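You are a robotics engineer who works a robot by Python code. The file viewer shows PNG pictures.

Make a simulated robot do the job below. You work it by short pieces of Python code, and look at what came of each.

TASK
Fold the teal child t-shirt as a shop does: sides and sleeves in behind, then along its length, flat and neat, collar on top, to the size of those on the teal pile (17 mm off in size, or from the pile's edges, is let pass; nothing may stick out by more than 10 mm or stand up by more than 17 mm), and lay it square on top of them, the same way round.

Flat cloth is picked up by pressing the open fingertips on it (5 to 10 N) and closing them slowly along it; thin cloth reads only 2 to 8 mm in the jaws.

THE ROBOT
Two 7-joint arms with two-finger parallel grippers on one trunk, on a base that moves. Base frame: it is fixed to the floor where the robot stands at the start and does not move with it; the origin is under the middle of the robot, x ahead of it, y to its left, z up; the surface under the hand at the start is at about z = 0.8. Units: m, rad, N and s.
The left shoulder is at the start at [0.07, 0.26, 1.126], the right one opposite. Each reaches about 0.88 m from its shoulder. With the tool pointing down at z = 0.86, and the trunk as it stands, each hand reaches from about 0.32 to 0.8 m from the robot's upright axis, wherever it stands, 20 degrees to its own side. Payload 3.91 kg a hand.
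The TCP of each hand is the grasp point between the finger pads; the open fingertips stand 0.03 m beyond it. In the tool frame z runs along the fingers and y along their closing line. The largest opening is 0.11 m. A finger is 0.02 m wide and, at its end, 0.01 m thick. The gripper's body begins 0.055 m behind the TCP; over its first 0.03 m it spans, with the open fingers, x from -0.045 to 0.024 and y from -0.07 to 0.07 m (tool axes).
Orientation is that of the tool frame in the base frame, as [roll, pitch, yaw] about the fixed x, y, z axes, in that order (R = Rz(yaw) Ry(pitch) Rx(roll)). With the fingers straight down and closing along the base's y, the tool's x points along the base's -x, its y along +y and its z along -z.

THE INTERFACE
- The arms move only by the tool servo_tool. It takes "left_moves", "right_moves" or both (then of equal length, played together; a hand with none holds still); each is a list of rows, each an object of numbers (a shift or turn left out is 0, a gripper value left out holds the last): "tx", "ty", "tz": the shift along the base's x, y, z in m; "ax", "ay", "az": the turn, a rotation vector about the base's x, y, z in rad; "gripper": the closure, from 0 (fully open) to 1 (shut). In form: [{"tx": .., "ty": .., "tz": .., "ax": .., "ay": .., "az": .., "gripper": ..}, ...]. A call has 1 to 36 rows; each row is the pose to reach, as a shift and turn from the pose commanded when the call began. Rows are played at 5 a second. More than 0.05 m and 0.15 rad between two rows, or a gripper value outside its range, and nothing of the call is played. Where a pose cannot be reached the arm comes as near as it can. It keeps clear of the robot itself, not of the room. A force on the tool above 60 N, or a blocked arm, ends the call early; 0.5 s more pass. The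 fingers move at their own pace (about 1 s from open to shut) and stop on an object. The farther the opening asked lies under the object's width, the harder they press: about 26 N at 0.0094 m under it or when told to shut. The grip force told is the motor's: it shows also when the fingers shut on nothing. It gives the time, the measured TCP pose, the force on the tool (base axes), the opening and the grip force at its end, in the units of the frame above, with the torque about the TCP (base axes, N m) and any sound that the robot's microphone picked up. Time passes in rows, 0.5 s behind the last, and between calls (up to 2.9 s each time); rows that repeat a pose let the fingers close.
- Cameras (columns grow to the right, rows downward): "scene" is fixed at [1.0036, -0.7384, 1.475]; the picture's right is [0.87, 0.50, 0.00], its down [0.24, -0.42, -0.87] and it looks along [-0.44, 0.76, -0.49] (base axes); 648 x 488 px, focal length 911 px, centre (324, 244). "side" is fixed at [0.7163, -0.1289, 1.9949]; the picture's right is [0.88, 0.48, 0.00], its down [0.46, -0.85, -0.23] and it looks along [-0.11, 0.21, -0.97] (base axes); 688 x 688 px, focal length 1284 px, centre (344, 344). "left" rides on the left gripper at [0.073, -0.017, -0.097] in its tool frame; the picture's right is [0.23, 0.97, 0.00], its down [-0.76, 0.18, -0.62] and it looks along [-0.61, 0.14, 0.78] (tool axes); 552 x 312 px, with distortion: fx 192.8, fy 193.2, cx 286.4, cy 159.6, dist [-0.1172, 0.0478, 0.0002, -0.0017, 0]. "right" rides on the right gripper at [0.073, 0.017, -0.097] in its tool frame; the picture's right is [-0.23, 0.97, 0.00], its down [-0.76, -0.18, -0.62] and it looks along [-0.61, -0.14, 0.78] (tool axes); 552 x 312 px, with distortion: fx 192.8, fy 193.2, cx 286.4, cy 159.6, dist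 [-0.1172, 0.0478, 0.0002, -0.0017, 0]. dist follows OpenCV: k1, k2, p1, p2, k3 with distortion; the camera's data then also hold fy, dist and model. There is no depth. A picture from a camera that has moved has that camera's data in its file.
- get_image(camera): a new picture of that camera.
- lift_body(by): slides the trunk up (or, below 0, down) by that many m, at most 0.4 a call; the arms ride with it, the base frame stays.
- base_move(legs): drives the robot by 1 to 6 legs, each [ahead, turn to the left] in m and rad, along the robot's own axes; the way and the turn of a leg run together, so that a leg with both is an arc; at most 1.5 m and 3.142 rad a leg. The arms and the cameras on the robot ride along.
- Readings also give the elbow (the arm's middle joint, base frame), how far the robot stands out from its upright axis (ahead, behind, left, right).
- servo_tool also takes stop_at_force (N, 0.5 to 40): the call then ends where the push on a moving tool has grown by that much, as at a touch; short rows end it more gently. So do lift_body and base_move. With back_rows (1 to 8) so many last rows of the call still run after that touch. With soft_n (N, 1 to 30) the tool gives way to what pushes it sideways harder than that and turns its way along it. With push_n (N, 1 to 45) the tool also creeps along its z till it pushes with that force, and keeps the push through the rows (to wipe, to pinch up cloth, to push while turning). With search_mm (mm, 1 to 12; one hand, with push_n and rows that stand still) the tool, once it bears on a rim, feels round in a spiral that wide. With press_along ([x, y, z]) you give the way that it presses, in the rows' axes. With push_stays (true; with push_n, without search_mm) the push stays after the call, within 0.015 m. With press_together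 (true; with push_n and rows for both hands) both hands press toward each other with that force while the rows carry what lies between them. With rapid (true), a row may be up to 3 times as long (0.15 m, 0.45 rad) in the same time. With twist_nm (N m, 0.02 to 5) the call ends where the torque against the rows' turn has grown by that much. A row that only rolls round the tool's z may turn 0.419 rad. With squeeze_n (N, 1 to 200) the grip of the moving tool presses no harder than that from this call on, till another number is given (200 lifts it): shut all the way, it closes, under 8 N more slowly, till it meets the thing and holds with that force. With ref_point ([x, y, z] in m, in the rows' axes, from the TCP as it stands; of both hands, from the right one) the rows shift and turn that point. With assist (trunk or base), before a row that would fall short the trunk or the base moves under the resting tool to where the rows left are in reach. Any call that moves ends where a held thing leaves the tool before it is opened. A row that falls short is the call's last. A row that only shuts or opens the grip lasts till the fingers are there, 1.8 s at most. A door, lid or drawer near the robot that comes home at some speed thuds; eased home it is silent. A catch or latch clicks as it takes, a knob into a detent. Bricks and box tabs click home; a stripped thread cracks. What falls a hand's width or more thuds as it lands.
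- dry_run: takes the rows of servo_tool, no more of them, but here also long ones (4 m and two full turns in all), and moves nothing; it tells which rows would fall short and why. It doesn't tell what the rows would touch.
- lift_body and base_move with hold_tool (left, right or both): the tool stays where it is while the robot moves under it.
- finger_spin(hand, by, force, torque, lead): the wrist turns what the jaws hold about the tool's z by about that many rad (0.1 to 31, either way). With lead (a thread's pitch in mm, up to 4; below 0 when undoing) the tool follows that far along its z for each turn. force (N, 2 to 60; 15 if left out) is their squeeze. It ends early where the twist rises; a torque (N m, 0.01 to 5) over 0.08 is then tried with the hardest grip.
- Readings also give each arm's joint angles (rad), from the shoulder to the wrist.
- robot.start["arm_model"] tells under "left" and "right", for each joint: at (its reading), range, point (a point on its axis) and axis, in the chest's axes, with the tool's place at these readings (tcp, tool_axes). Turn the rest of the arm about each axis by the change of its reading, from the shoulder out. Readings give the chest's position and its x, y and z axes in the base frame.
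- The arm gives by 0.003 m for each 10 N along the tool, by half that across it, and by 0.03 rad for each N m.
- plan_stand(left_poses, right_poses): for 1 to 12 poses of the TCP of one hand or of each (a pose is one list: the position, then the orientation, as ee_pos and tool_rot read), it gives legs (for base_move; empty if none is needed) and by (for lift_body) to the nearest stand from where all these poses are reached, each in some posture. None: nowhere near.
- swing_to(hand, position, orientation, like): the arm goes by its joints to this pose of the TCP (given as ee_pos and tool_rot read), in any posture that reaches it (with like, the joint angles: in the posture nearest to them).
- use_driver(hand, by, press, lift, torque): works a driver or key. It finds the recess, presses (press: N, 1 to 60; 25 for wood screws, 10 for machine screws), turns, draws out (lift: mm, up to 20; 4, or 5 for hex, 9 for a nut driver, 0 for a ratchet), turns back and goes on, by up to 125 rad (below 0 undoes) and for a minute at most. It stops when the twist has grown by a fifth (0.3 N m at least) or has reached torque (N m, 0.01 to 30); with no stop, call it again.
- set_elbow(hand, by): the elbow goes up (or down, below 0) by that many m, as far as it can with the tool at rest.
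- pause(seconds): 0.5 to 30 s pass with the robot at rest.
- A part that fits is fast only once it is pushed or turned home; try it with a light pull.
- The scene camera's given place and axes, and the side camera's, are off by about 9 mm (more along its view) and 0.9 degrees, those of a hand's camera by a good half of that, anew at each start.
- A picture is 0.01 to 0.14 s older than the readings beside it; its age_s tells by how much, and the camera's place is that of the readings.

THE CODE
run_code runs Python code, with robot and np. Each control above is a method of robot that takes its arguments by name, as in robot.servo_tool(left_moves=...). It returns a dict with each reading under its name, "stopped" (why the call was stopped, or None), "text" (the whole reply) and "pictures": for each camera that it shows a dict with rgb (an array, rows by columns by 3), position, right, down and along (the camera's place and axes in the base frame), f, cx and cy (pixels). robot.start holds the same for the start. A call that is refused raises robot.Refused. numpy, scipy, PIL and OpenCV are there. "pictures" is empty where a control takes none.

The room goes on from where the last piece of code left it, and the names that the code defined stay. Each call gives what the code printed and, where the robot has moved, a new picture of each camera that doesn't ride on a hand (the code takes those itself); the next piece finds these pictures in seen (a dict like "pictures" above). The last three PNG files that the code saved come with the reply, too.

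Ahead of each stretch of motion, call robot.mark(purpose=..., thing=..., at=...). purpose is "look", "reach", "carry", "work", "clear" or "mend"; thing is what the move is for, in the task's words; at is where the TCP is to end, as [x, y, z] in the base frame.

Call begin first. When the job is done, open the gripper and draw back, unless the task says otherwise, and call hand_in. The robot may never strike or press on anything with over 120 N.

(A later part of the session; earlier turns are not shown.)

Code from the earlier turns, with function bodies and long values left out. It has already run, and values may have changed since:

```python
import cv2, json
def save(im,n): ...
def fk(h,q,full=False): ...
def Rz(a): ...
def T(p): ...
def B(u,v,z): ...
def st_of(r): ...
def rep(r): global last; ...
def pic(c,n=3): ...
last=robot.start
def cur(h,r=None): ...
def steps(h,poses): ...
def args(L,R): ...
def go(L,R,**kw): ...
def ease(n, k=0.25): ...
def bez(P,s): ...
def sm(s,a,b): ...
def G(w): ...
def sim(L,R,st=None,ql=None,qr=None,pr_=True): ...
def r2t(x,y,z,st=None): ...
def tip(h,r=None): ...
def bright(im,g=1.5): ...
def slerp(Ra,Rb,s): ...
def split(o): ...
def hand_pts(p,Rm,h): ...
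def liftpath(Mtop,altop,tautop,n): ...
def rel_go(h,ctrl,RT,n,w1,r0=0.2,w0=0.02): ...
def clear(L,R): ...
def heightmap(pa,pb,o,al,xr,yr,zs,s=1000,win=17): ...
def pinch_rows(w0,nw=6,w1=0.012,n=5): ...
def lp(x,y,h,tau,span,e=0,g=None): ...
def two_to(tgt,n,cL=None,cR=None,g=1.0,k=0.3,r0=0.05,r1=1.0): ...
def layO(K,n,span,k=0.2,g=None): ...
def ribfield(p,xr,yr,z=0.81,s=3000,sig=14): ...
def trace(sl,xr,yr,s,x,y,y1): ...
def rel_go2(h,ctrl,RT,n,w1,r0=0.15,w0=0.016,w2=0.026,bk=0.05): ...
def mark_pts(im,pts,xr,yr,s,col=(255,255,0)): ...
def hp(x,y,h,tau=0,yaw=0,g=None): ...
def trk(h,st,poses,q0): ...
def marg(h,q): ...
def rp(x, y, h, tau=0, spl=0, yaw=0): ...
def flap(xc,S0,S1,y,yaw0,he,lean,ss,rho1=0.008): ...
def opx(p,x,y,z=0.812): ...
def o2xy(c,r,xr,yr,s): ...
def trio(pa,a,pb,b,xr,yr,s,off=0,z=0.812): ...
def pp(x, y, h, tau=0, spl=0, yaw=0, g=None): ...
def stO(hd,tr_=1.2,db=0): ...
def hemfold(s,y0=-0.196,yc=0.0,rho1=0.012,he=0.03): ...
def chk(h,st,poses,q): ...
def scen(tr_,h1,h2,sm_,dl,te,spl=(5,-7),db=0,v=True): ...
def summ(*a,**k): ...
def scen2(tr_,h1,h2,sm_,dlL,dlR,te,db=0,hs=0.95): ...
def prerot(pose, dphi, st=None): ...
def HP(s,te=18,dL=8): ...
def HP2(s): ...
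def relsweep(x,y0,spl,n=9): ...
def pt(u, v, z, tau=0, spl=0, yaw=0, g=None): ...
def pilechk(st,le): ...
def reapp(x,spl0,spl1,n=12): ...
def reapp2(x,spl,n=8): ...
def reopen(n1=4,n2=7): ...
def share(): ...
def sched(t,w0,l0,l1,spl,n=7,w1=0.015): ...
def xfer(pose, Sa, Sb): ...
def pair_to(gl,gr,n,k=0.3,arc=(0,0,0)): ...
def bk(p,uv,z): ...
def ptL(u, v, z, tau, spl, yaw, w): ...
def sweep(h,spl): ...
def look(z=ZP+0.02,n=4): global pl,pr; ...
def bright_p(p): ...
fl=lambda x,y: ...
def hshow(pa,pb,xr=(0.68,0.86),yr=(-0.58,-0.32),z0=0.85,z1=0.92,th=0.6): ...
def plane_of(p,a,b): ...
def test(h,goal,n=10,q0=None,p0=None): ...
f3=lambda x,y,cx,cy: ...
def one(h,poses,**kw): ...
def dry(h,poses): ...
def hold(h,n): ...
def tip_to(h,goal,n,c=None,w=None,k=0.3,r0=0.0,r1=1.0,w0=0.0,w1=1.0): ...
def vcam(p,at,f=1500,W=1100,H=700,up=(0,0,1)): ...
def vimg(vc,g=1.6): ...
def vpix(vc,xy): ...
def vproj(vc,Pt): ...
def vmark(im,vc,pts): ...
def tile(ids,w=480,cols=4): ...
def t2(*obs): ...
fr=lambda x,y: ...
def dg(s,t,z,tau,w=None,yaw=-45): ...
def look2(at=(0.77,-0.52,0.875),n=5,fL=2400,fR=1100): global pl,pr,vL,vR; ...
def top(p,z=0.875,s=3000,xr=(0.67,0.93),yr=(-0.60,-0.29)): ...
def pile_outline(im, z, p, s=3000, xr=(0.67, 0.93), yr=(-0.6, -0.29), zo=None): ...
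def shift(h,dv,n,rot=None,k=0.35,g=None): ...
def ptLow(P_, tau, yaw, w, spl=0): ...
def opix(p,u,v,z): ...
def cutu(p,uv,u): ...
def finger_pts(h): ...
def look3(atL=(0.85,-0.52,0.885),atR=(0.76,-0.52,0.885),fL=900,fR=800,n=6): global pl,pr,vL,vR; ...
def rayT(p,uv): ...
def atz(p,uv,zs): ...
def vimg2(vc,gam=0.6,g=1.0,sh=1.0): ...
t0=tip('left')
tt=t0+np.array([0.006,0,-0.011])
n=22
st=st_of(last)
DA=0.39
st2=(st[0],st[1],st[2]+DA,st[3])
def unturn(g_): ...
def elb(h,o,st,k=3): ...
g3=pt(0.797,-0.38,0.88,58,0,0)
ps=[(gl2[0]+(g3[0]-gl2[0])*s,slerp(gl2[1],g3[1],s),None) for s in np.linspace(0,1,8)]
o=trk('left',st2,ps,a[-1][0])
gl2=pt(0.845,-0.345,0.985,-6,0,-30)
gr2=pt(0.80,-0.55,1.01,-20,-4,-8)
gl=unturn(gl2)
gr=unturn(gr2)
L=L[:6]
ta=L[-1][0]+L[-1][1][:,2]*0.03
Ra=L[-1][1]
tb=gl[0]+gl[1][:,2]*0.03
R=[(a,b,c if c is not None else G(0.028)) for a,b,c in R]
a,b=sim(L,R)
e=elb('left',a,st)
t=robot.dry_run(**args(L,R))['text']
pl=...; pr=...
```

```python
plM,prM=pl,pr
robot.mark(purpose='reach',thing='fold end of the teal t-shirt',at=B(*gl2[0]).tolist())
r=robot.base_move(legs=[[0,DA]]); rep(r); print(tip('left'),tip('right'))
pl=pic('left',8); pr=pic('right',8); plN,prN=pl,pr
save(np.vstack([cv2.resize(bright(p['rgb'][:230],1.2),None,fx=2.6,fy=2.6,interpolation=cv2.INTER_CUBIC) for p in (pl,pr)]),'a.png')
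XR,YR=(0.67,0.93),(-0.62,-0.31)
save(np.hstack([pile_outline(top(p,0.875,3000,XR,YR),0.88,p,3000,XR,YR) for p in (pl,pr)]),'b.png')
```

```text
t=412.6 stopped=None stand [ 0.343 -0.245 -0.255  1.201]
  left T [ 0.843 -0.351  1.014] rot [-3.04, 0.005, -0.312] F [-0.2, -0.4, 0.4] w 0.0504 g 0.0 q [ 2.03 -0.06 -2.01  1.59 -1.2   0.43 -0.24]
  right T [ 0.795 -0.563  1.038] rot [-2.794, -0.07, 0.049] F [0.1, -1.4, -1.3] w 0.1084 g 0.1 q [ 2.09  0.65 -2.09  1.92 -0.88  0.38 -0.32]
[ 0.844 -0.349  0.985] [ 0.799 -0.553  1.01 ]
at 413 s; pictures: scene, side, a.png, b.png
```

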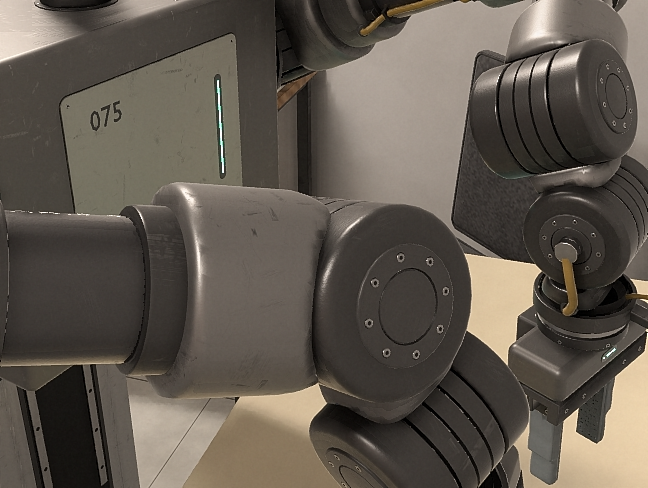

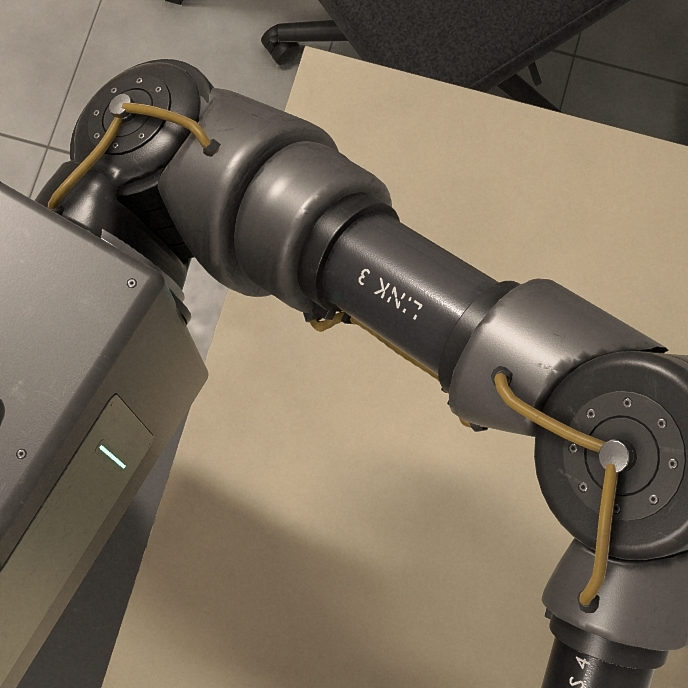

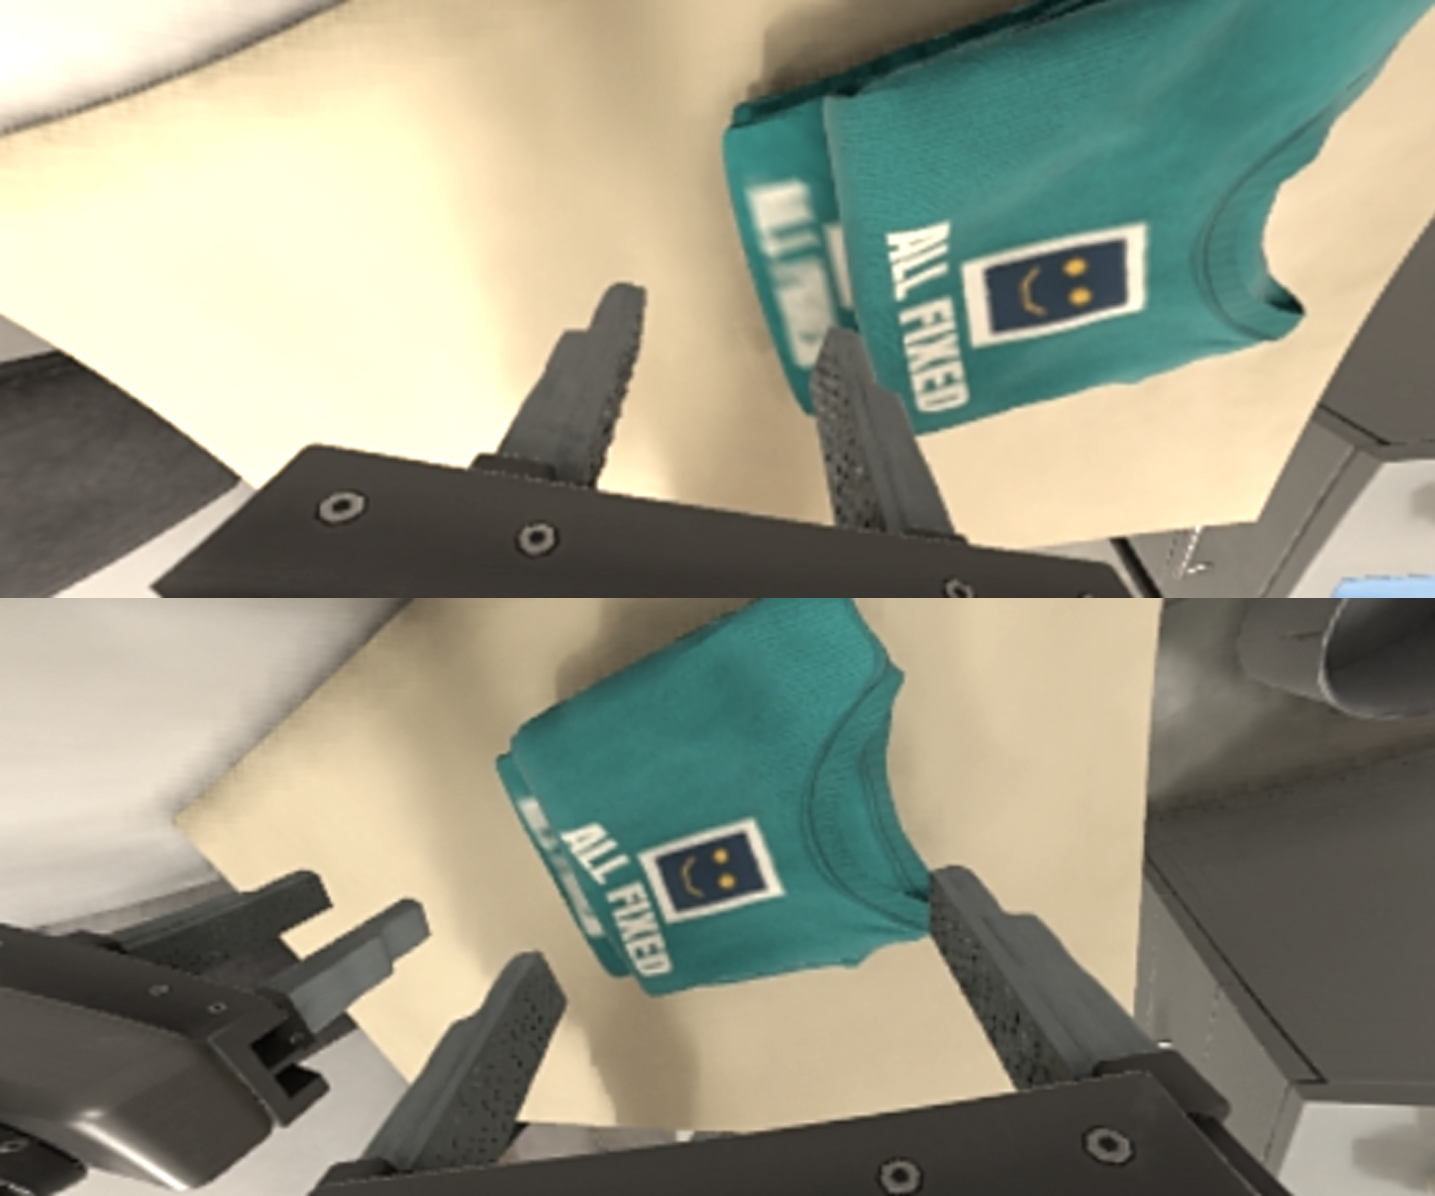

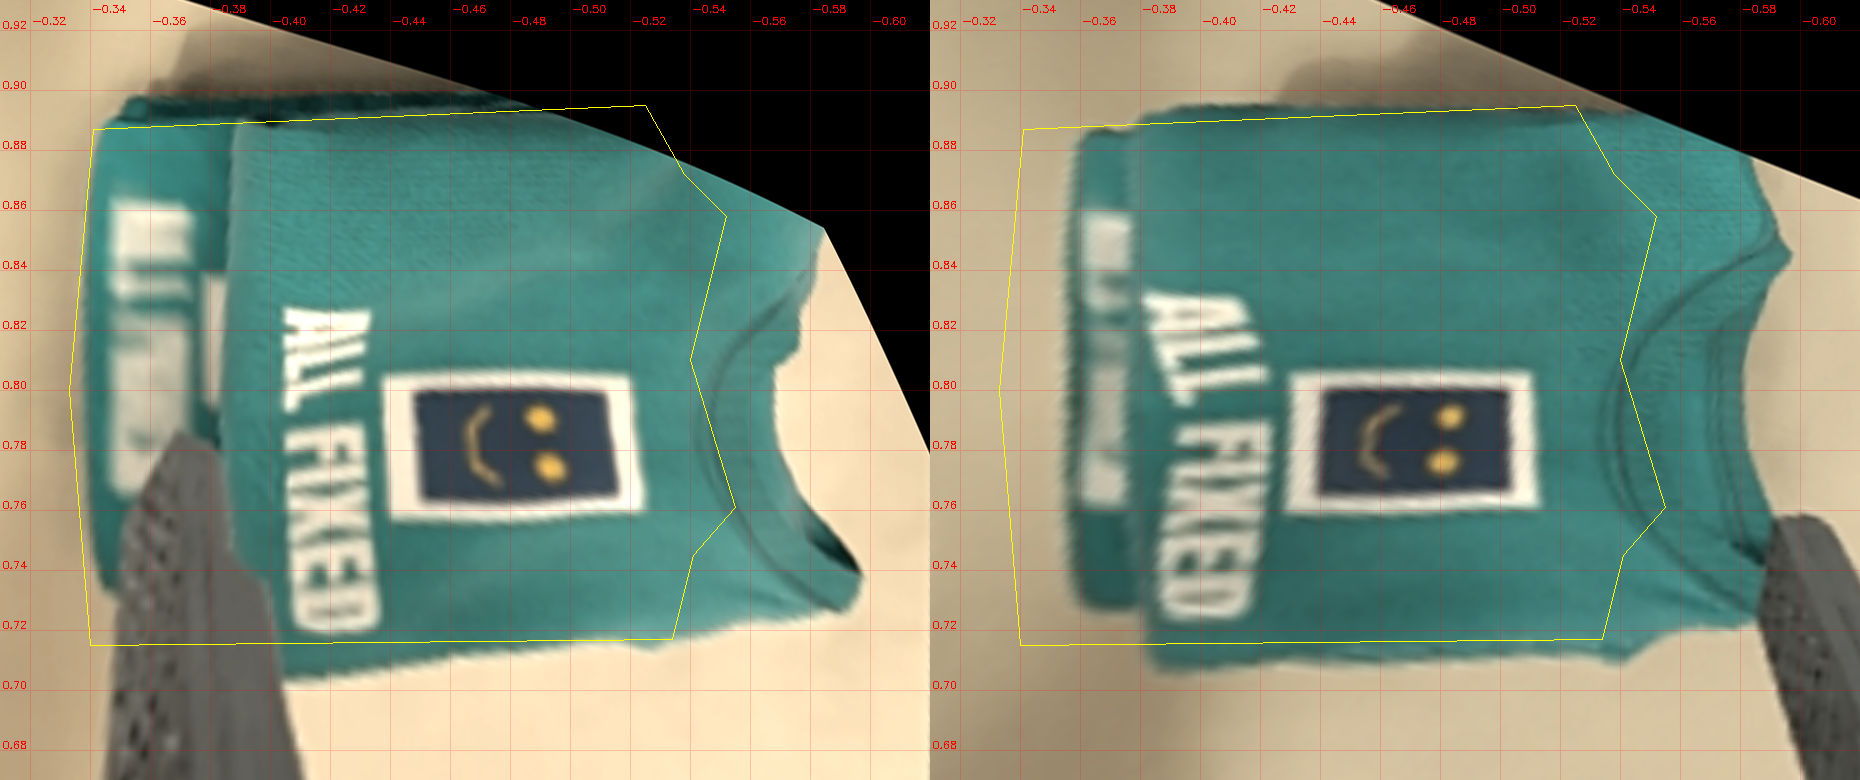

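```python
save(hshow(plN,prN,(0.69,0.91),(-0.61,-0.33),0.85,0.91,0.55),'a.png')
for nm,a,b in [('A topL',(0.827,-0.405),(0.832,-0.381)),('A topR',(0.826,-0.433),(0.830,-0.413)),('L end',(0.793,-0.405),(0.795,-0.392)),('D botL',(0.720,-0.409),(0.724,-0.388)),('D botR',(0.721,-0.436),(0.725,-0.416)),('pr far-left',(0.805,-0.437),(0.806,-0.430)),('pr near-left',(0.758,-0.440),(0.759,-0.428)),('pr far-right',(0.805,-0.520),(0.806,-0.511)),('pr near-right',(0.760,-0.525),(0.760,-0.513)),('far fold corner',(0.889,-0.389),(0.891,-0.381)),('pile txt',(0.864,-0.348),(0.860,-0.361)),('pile txt2',(0.766,-0.348),(0.762,-0.361))]:
    print(nm,*t2((plN,opix(plN,*a,0.875)),(prN,opix(prN,*b,0.875))))
```

```text
A topL [ 0.834 -0.403  0.897] [[0.0, 0.5], [-0.0, -0.4]]
A topR [ 0.832 -0.429  0.894] [[-0.0, 0.5], [-0.0, -0.4]]
L end [ 0.798 -0.404  0.887] [[-0.0, 0.5], [0.0, -0.4]]
D botL [ 0.735 -0.407  0.895] [[0.0, 0.5], [0.1, -0.4]]
D botR [ 0.735 -0.432  0.894] [[0.0, 0.4], [0.0, -0.4]]
pr far-left [ 0.808 -0.435  0.882] [[0.0, 0.3], [-0.0, -0.2]]
pr near-left [ 0.764 -0.437  0.886] [[-0.0, 0.7], [0.0, -0.6]]
pr far-right [ 0.808 -0.515  0.884] [[-0.1, 0.6], [-0.0, -0.5]]
pr near-right [ 0.765 -0.518  0.886] [[-0.1, 1.1], [0.1, -1.0]]
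far fold corner [ 0.89  -0.389  0.883] [[0.0, 0.0], [0.0, 0.0]]
pile txt [ 0.861 -0.346  0.86 ] [[0.0, 0.3], [-0.0, -0.2]]
pile txt2 [ 0.757 -0.346  0.86 ] [[0.0, 0.1], [0.0, -0.1]]
at 413 s; pictures: a.png
```

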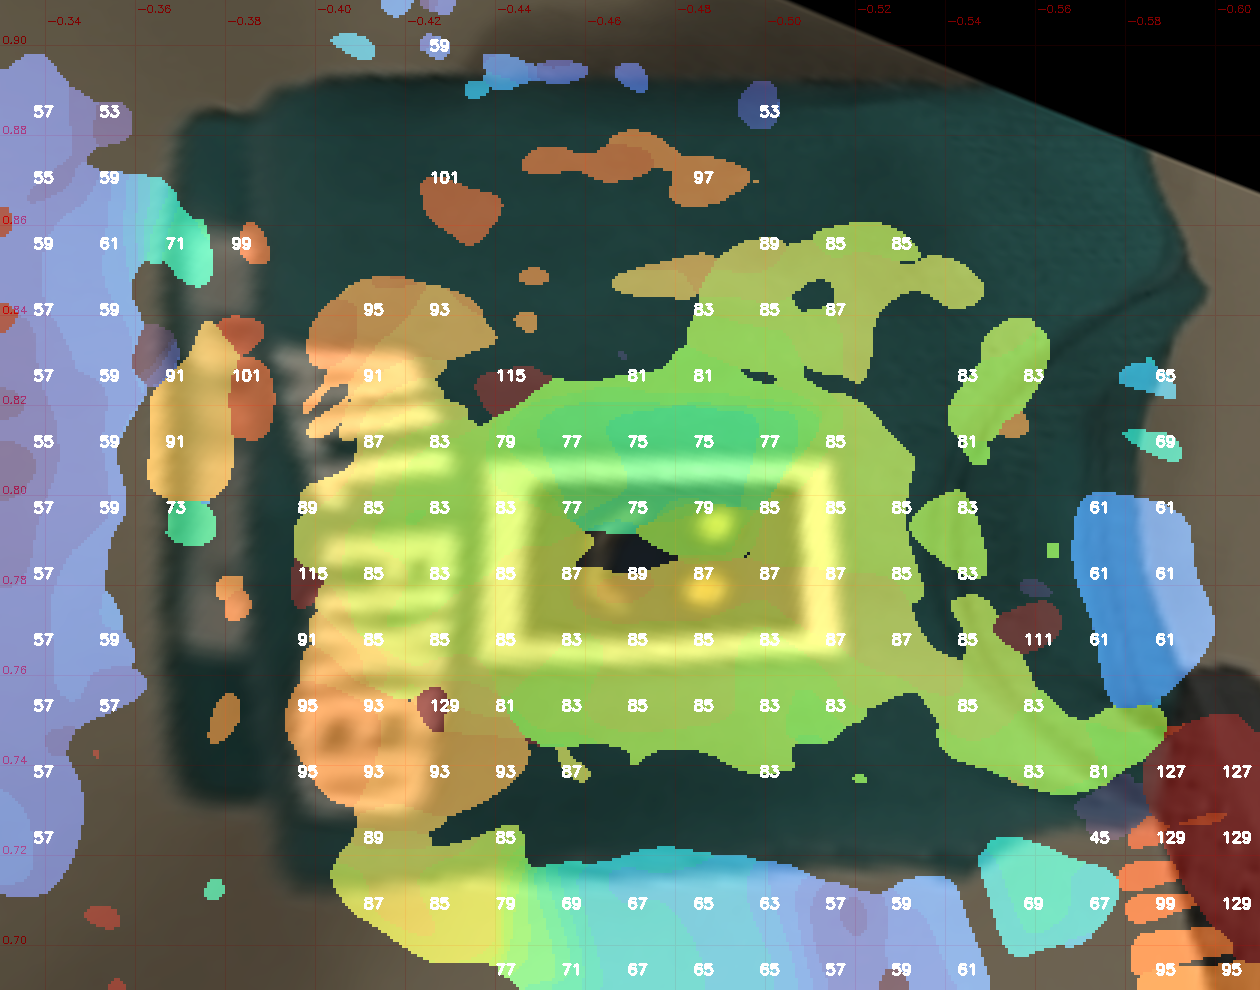

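```python
gl=pt(0.798,-0.413,0.893,0,0,91.5); t0=tip('left'); p,Ra=cur('left'); tb=gl[0]+gl[1][:,2]*0.03; n=18; L=[]
for i,s in enumerate(ease(n,0.25)):
    x=bez([t0,np.array([0.81,-0.35,0.985]),np.array([0.798,-0.41,0.96]),tb],s); R1=slerp(Ra,gl[1],min(1,(i+1)/16)); L.append((x-R1[:,2]*0.03,R1,G(0.05+0.05*sm(s,0.1,0.7))))
Rh=hold('right',n); st=st_of(last)
print(steps('left',L),min(clear(L,Rh)),max(hand_pts(l[0],l[1],'left')[:,0].max() for l in L)); a,b=sim(L,Rh); print(elb('left',a,st)[::3].round(2).tolist())
t=dry('left',L); print(t)
if t=='every row is in reach' and min(clear(L,Rh))>0.02 and steps('left',L)[1]<0.15:
    robot.mark(purpose='reach',thing='fold end of the teal t-shirt',at=B(*gl[0]).tolist())
    r=one('left',L); print(tip('left'))
def look4(z=0.875,n=6,XR=(0.67,0.93),YR=(-0.62,-0.31)):
    global pl,pr
    pl=pic('left',n); pr=pic('right',n)
    save(np.vstack([cv2.resize(bright(p['rgb'][:230],1.2),None,fx=2.4,fy=2.4,interpolation=cv2.INTER_CUBIC) for p in (pl,pr)]),'a.png')
    save(np.hstack([pile_outline(top(p,z,3000,XR,YR),0.88,p,3000,XR,YR) for p in (pl,pr)]),'b.png')
look4()
```

```text
(np.float64(0.011606785876325625), 0.13283426356060618) 0.052 0.9435089166528734
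Lerr 0.0 Rerr 0.0 armdist 0.15 q end [ 1.79 -0.16 -1.96  1.5  -1.16  0.24  1.95] [ 1.94  0.69 -1.84  1.9  -1.09  0.34 -0.38]
[[0.79, -0.15, 1.36], [0.79, -0.15, 1.36], [0.79, -0.16, 1.35], [0.8, -0.17, 1.33], [0.8, -0.18, 1.31], [0.8, -0.19, 1.28]]
every row is in reach
t=416.6 stopped=None stand [ 0.343 -0.245 -0.255  1.2  ]
  left T [ 0.799 -0.412  0.923] rot [3.14, 0.0, 1.808] F [0.0, -0.1, 0.9] w 0.0986 g 0.0 q [ 1.78 -0.16 -1.94  1.51 -1.18  0.23  1.95]
  right T [ 0.796 -0.562  1.038] rot [-2.796, -0.068, 0.049] F [0.0, -1.4, -1.1] w 0.1084 g 0.1 q [ 2.09  0.65 -2.09  1.92 -0.88  0.39 -0.32]
[ 0.799 -0.412  0.893]
at 417 s; pictures: scene, side, a.png, b.png
```

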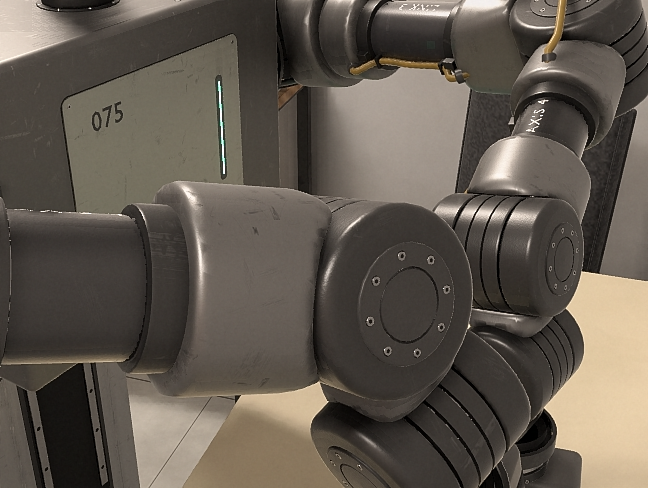

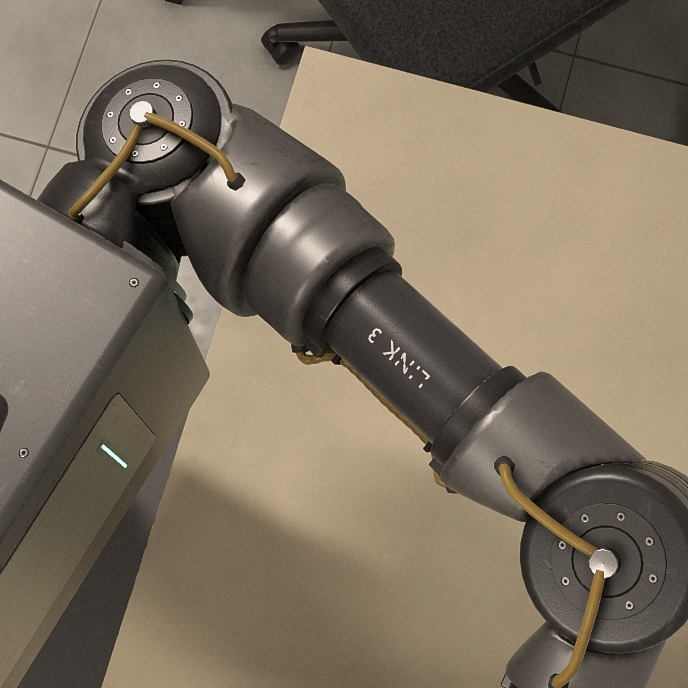

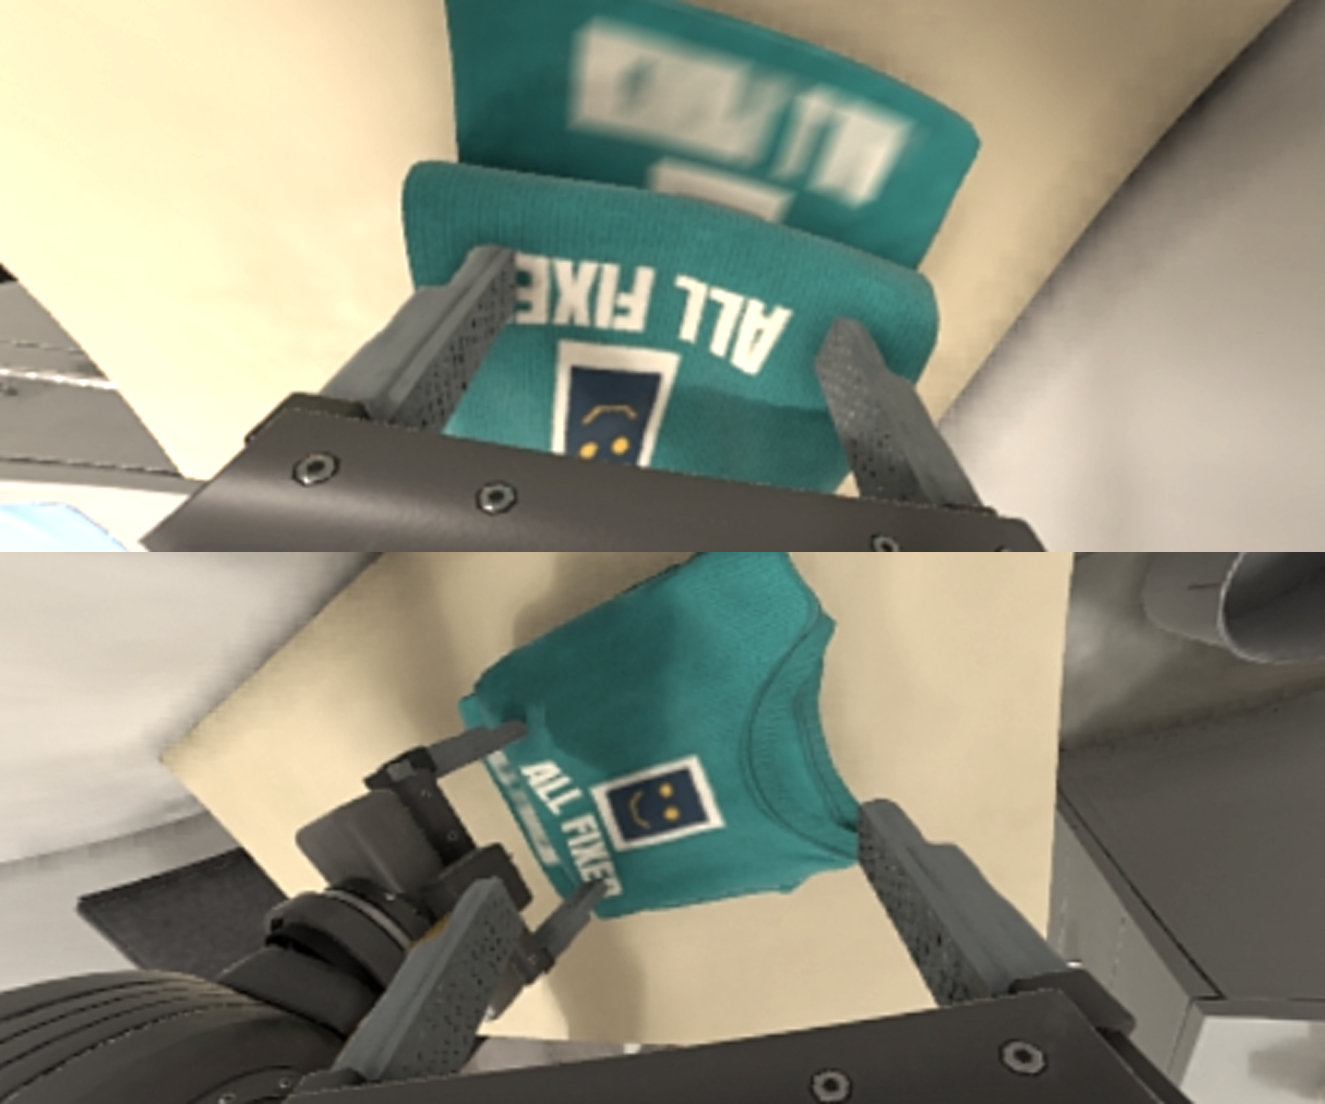

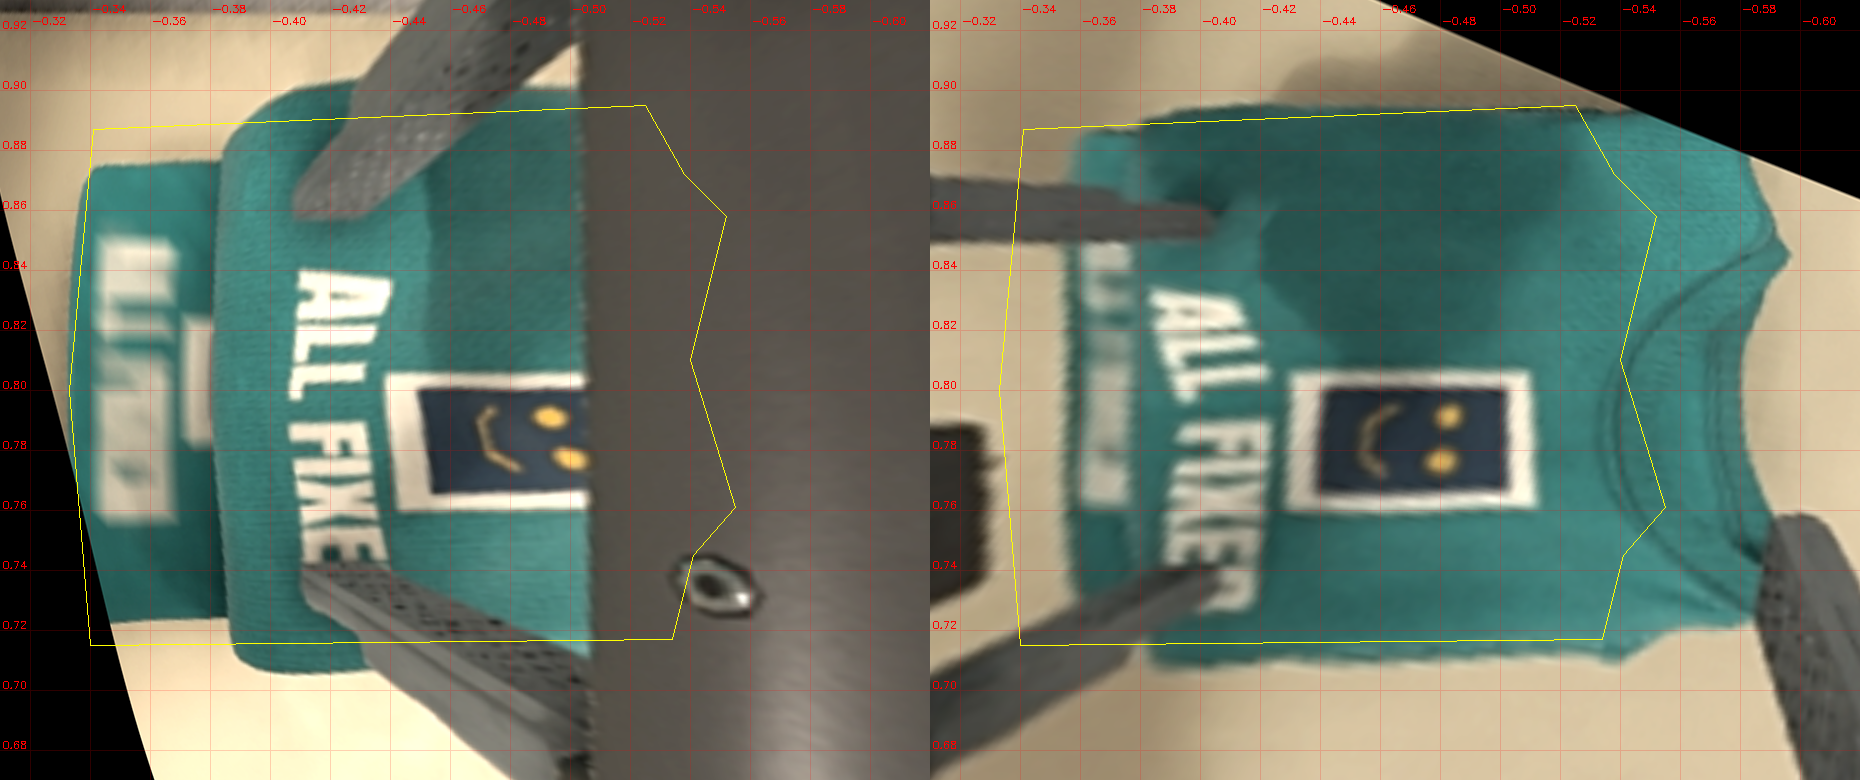

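```python
plO,prO=pl,pr
robot.mark(purpose='work',thing='press and slide the teal t-shirt square on the pile',at=B(0.803,-0.361,0.90).tolist())
r=one('left',shift('left',(0,0,-0.028),6,k=0.01),stop_at_force=3.0); print(tip('left'))
plP=pic('left',4); prP=pic('right',4)
L=hold('left',1)+shift('left',(0.001,0.014,0),5)
r=one('left',L,push_n=4.0); print(tip('left'))
pl=pic('left',4); pr=pic('right',4)
save(np.hstack([pile_outline(top(p,0.87,3000,XR,YR),0.88,p,3000,XR,YR) for p in (plP,pl)]),'a.png')
save(np.hstack([pile_outline(top(p,0.875,3000,XR,YR),0.88,p,3000,XR,YR) for p in (prP,pr)]),'b.png')
```

```text
t=418.3 stopped=stopped in row 6 (left hand): the force on the tool changed by as much as was asked; the commanded pose now lies on the row's line, as far along as the tool got stand [ 0.343 -0.245 -0.255  1.2  ]
  left T [ 0.799 -0.412  0.905] rot [3.14, 0.0, 1.808] F [0.3, 0.0, 3.5] w 0.0986 g 0.0 q [ 1.75 -0.16 -1.96  1.49 -1.17  0.2   1.94]
  right T [ 0.795 -0.562  1.038] rot [-2.796, -0.068, 0.049] F [0.1, -1.4, -1.1] w 0.1084 g 0.1 q [ 2.09  0.65 -2.09  1.92 -0.88  0.39 -0.32]
[ 0.799 -0.412  0.875]
t=420.1 stopped=None stand [ 0.343 -0.245 -0.255  1.2  ]
  left T [ 0.799 -0.398  0.904] rot [3.14, 0.002, 1.808] F [0.3, -2.0, 2.8] w 0.0986 g 0.0 q [ 1.74 -0.12 -1.95  1.55 -1.17  0.18  1.95]
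  right T [ 0.795 -0.562  1.038] rot [-2.794, -0.07, 0.049] F [0.1, -1.3, -0.9] w 0.1084 g 0.0 q [ 2.09  0.65 -2.09  1.92 -0.88  0.39 -0.32]
[ 0.799 -0.398  0.874]
at 421 s; pictures: scene, side, a.png, b.png
```

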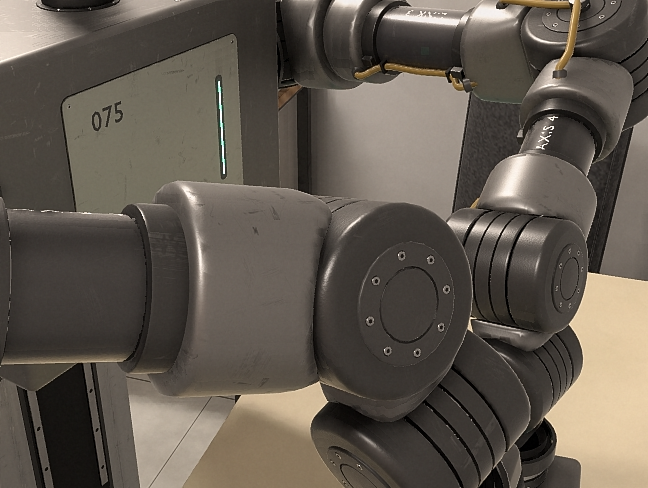

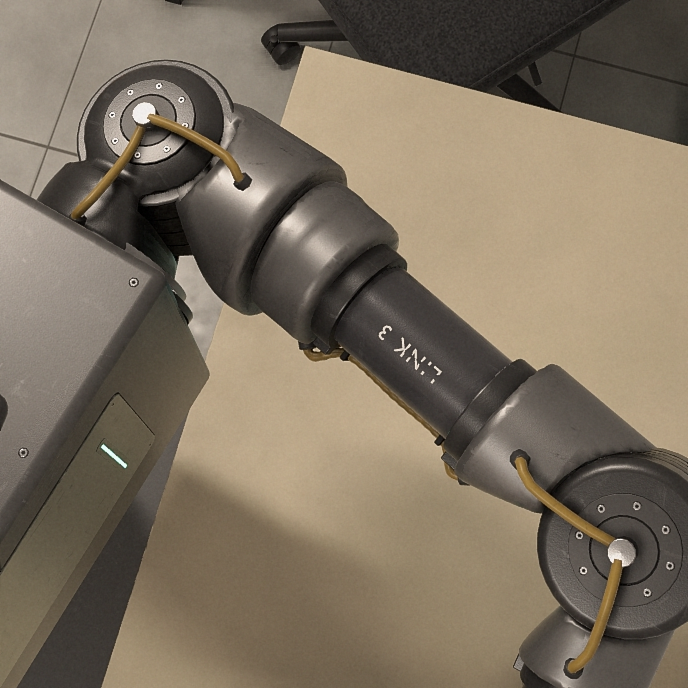

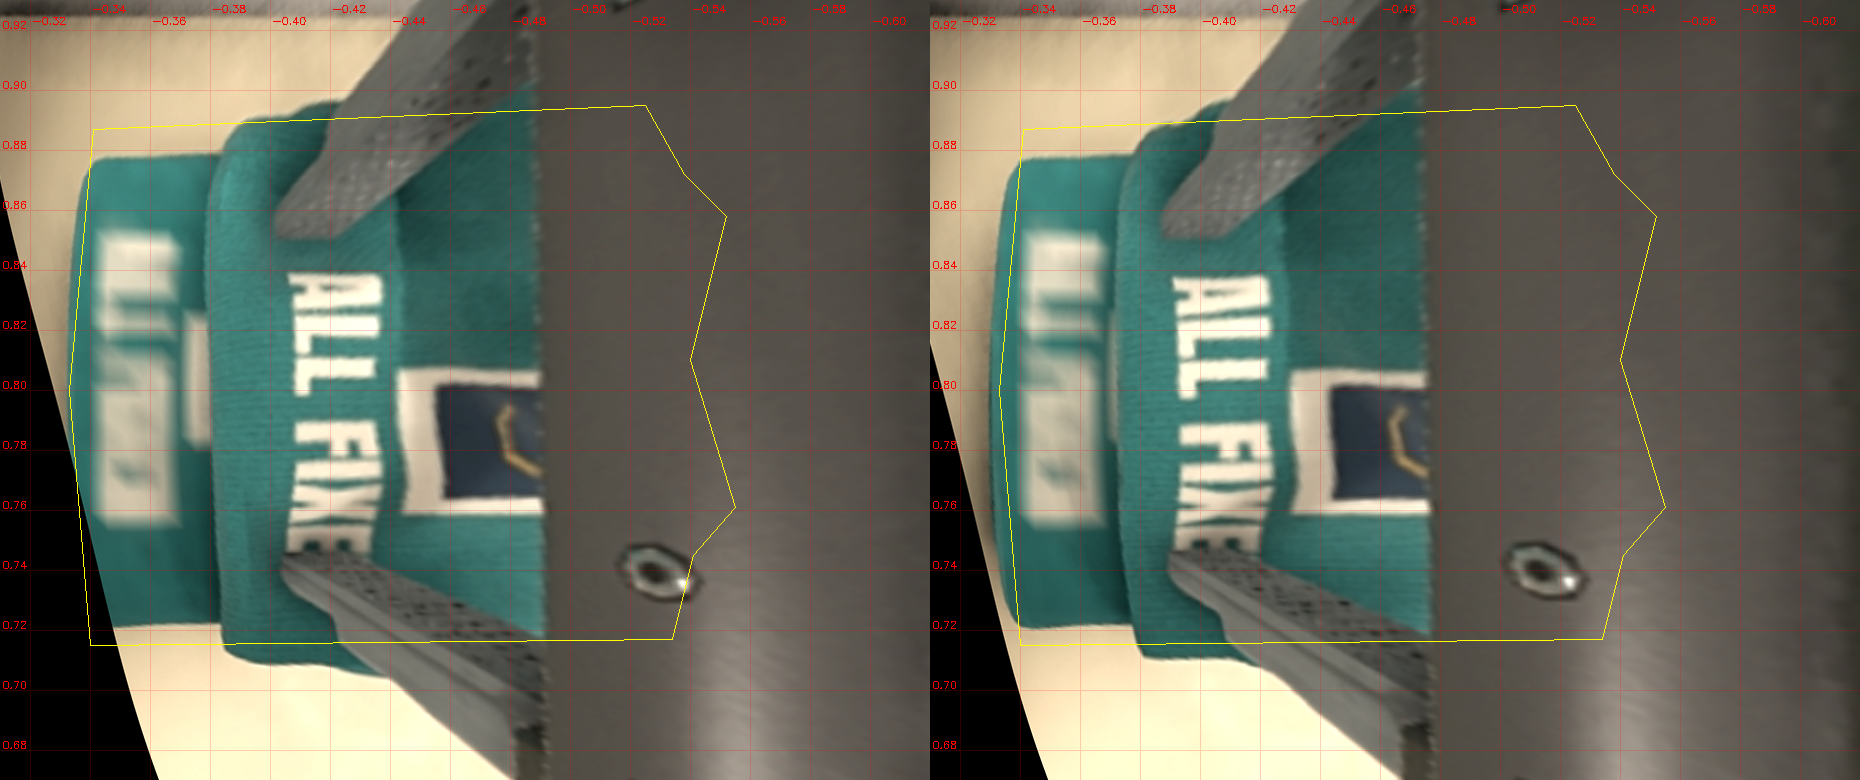

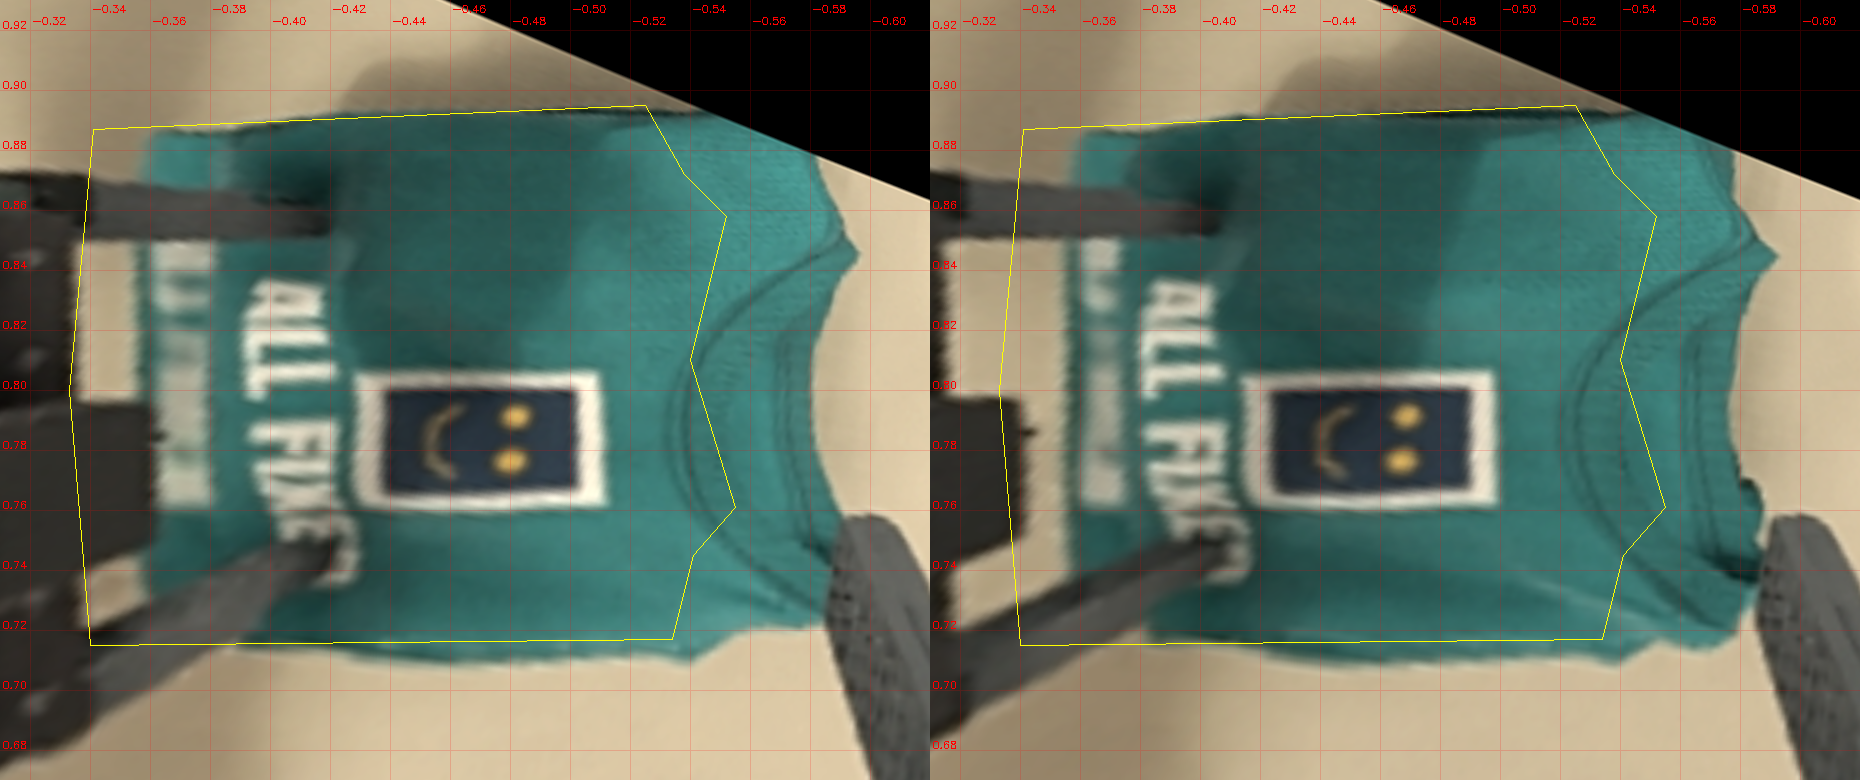

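```python
L=shift('left',(0.0,-0.028,0),8)
robot.mark(purpose='mend',thing='stroke the top half of the teal t-shirt back',at=B(*L[-1][0]).tolist())
r=one('left',L,push_n=3.5); print(tip('left'))
plQ=pic('left',4); prQ=pic('right',4)
t0=tip('left'); p,Ra=cur('left'); gl=pt(0.799,-0.345,0.892,66,0,1.5); tb=gl[0]+gl[1][:,2]*0.03; n=19; L=[]
for i,s in enumerate(ease(n,0.25)):
    x=bez([t0,t0+[0,0,0.07],np.array([0.80,-0.33,0.955]),np.array([0.799,-0.315,0.90]),tb],s); R1=slerp(Ra,gl[1],np.clip((i-1)/16,0,1)); L.append((x-R1[:,2]*0.03,R1,G(0.0986-0.0636*sm(s,0.2,0.8))))
Rh=hold('right',n); st=st_of(last)
def fing_low(ps):
    return min(min((p+Rm@np.array([sx*0.01,sy*((1-g)*0.11/2+0.01),0.03]))[2] for sx in(-1,1) for sy in (-1,1)) for p,Rm,g in ps)
print(steps('left',L),min(clear(L,Rh)),max(hand_pts(l[0],l[1],'left')[:,0].max() for l in L),min(hand_pts(l[0],l[1],'left')[:,2].min() for l in L),[round(fing_low([x]),3) for x in L]); a,b=sim(L,Rh); print(elb('left',a,st)[::3].round(2).tolist())
t=dry('left',L); print(t)
if t=='every row is in reach' and min(clear(L,Rh))>0.02 and steps('left',L)[1]<0.15 and elb('left',a,st)[:,0].max()<0.89:
    robot.mark(purpose='reach',thing='fold end of the teal t-shirt',at=B(*gl[0]).tolist())
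    r=one('left',L); print(tip('left'),T(np.array(r['left_elbow'])))
    pl=pic('left',8); pr=pic('right',6); vL=vcam(pl,(0.80,-0.39,0.875),1000,1200,700); save(vimg(vL,1.3),'a.png')
    save(np.hstack([pile_outline(top(p,0.875,3000,XR,YR),0.88,p,3000,XR,YR) for p in (prQ,pr)]),'b.png')
```

```text
t=423.0 stopped=None stand [ 0.343 -0.245 -0.255  1.2  ]
  left T [ 0.8   -0.426  0.903] rot [3.138, -0.002, 1.808] F [-0.5, 2.0, 3.4] w 0.0986 g 0.1 q [ 1.74 -0.2  -1.96  1.42 -1.18  0.22  1.91]
  right T [ 0.795 -0.562  1.038] rot [-2.796, -0.07, 0.049] F [0.3, -1.2, -0.9] w 0.1084 g 0.0 q [ 2.09  0.65 -2.09  1.92 -0.88  0.39 -0.32]
[ 0.8   -0.426  0.873]
(np.float64(0.014998653302486798), 0.11678152928259995) 0.039 0.8961077957575359 0.8626244326264609 [np.float64(0.877), np.float64(0.884), np.float64(0.89), np.float64(0.897), np.float64(0.903), np.float64(0.907), np.float64(0.908), np.float64(0.908), np.float64(0.907), np.float64(0.904), np.float64(0.9), np.float64(0.896), np.float64(0.89), np.float64(0.884), np.float64(0.877), np.float64(0.872), np.float64(0.869), np.float64(0.867), np.float64(0.867)]
Lerr 0.0 Rerr 0.0 armdist 0.136 q end [ 0.98  0.76 -1.48  2.07 -0.29 -0.18 -0.49] [ 1.94  0.68 -1.84  1.9  -1.09  0.34 -0.37]
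[[0.8, -0.2, 1.25], [0.81, -0.17, 1.28], [0.84, -0.1, 1.29], [0.85, -0.01, 1.24], [0.83, 0.1, 1.13], [0.79, 0.15, 1.06], [0.78, 0.16, 1.04]]
every row is in reach
t=428.8 stopped=None stand [ 0.343 -0.245 -0.255  1.2  ]
  left T [ 0.798 -0.318  0.903] rot [1.993, 0.007, 0.239] F [-0.2, -0.4, 0.6] w 0.0339 g 0.0 q [ 1.22  0.74 -1.83  2.08 -0.05 -0.18 -0.43]
  right T [ 0.796 -0.562  1.038] rot [-2.796, -0.068, 0.049] F [-0.3, -1.5, -1.1] w 0.1084 g 0.1 q [ 2.09  0.65 -2.09  1.92 -0.88  0.39 -0.32]
[ 0.799 -0.345  0.891] [0.806 0.147 1.088]
at 429 s; pictures: scene, side, a.png, b.png
```

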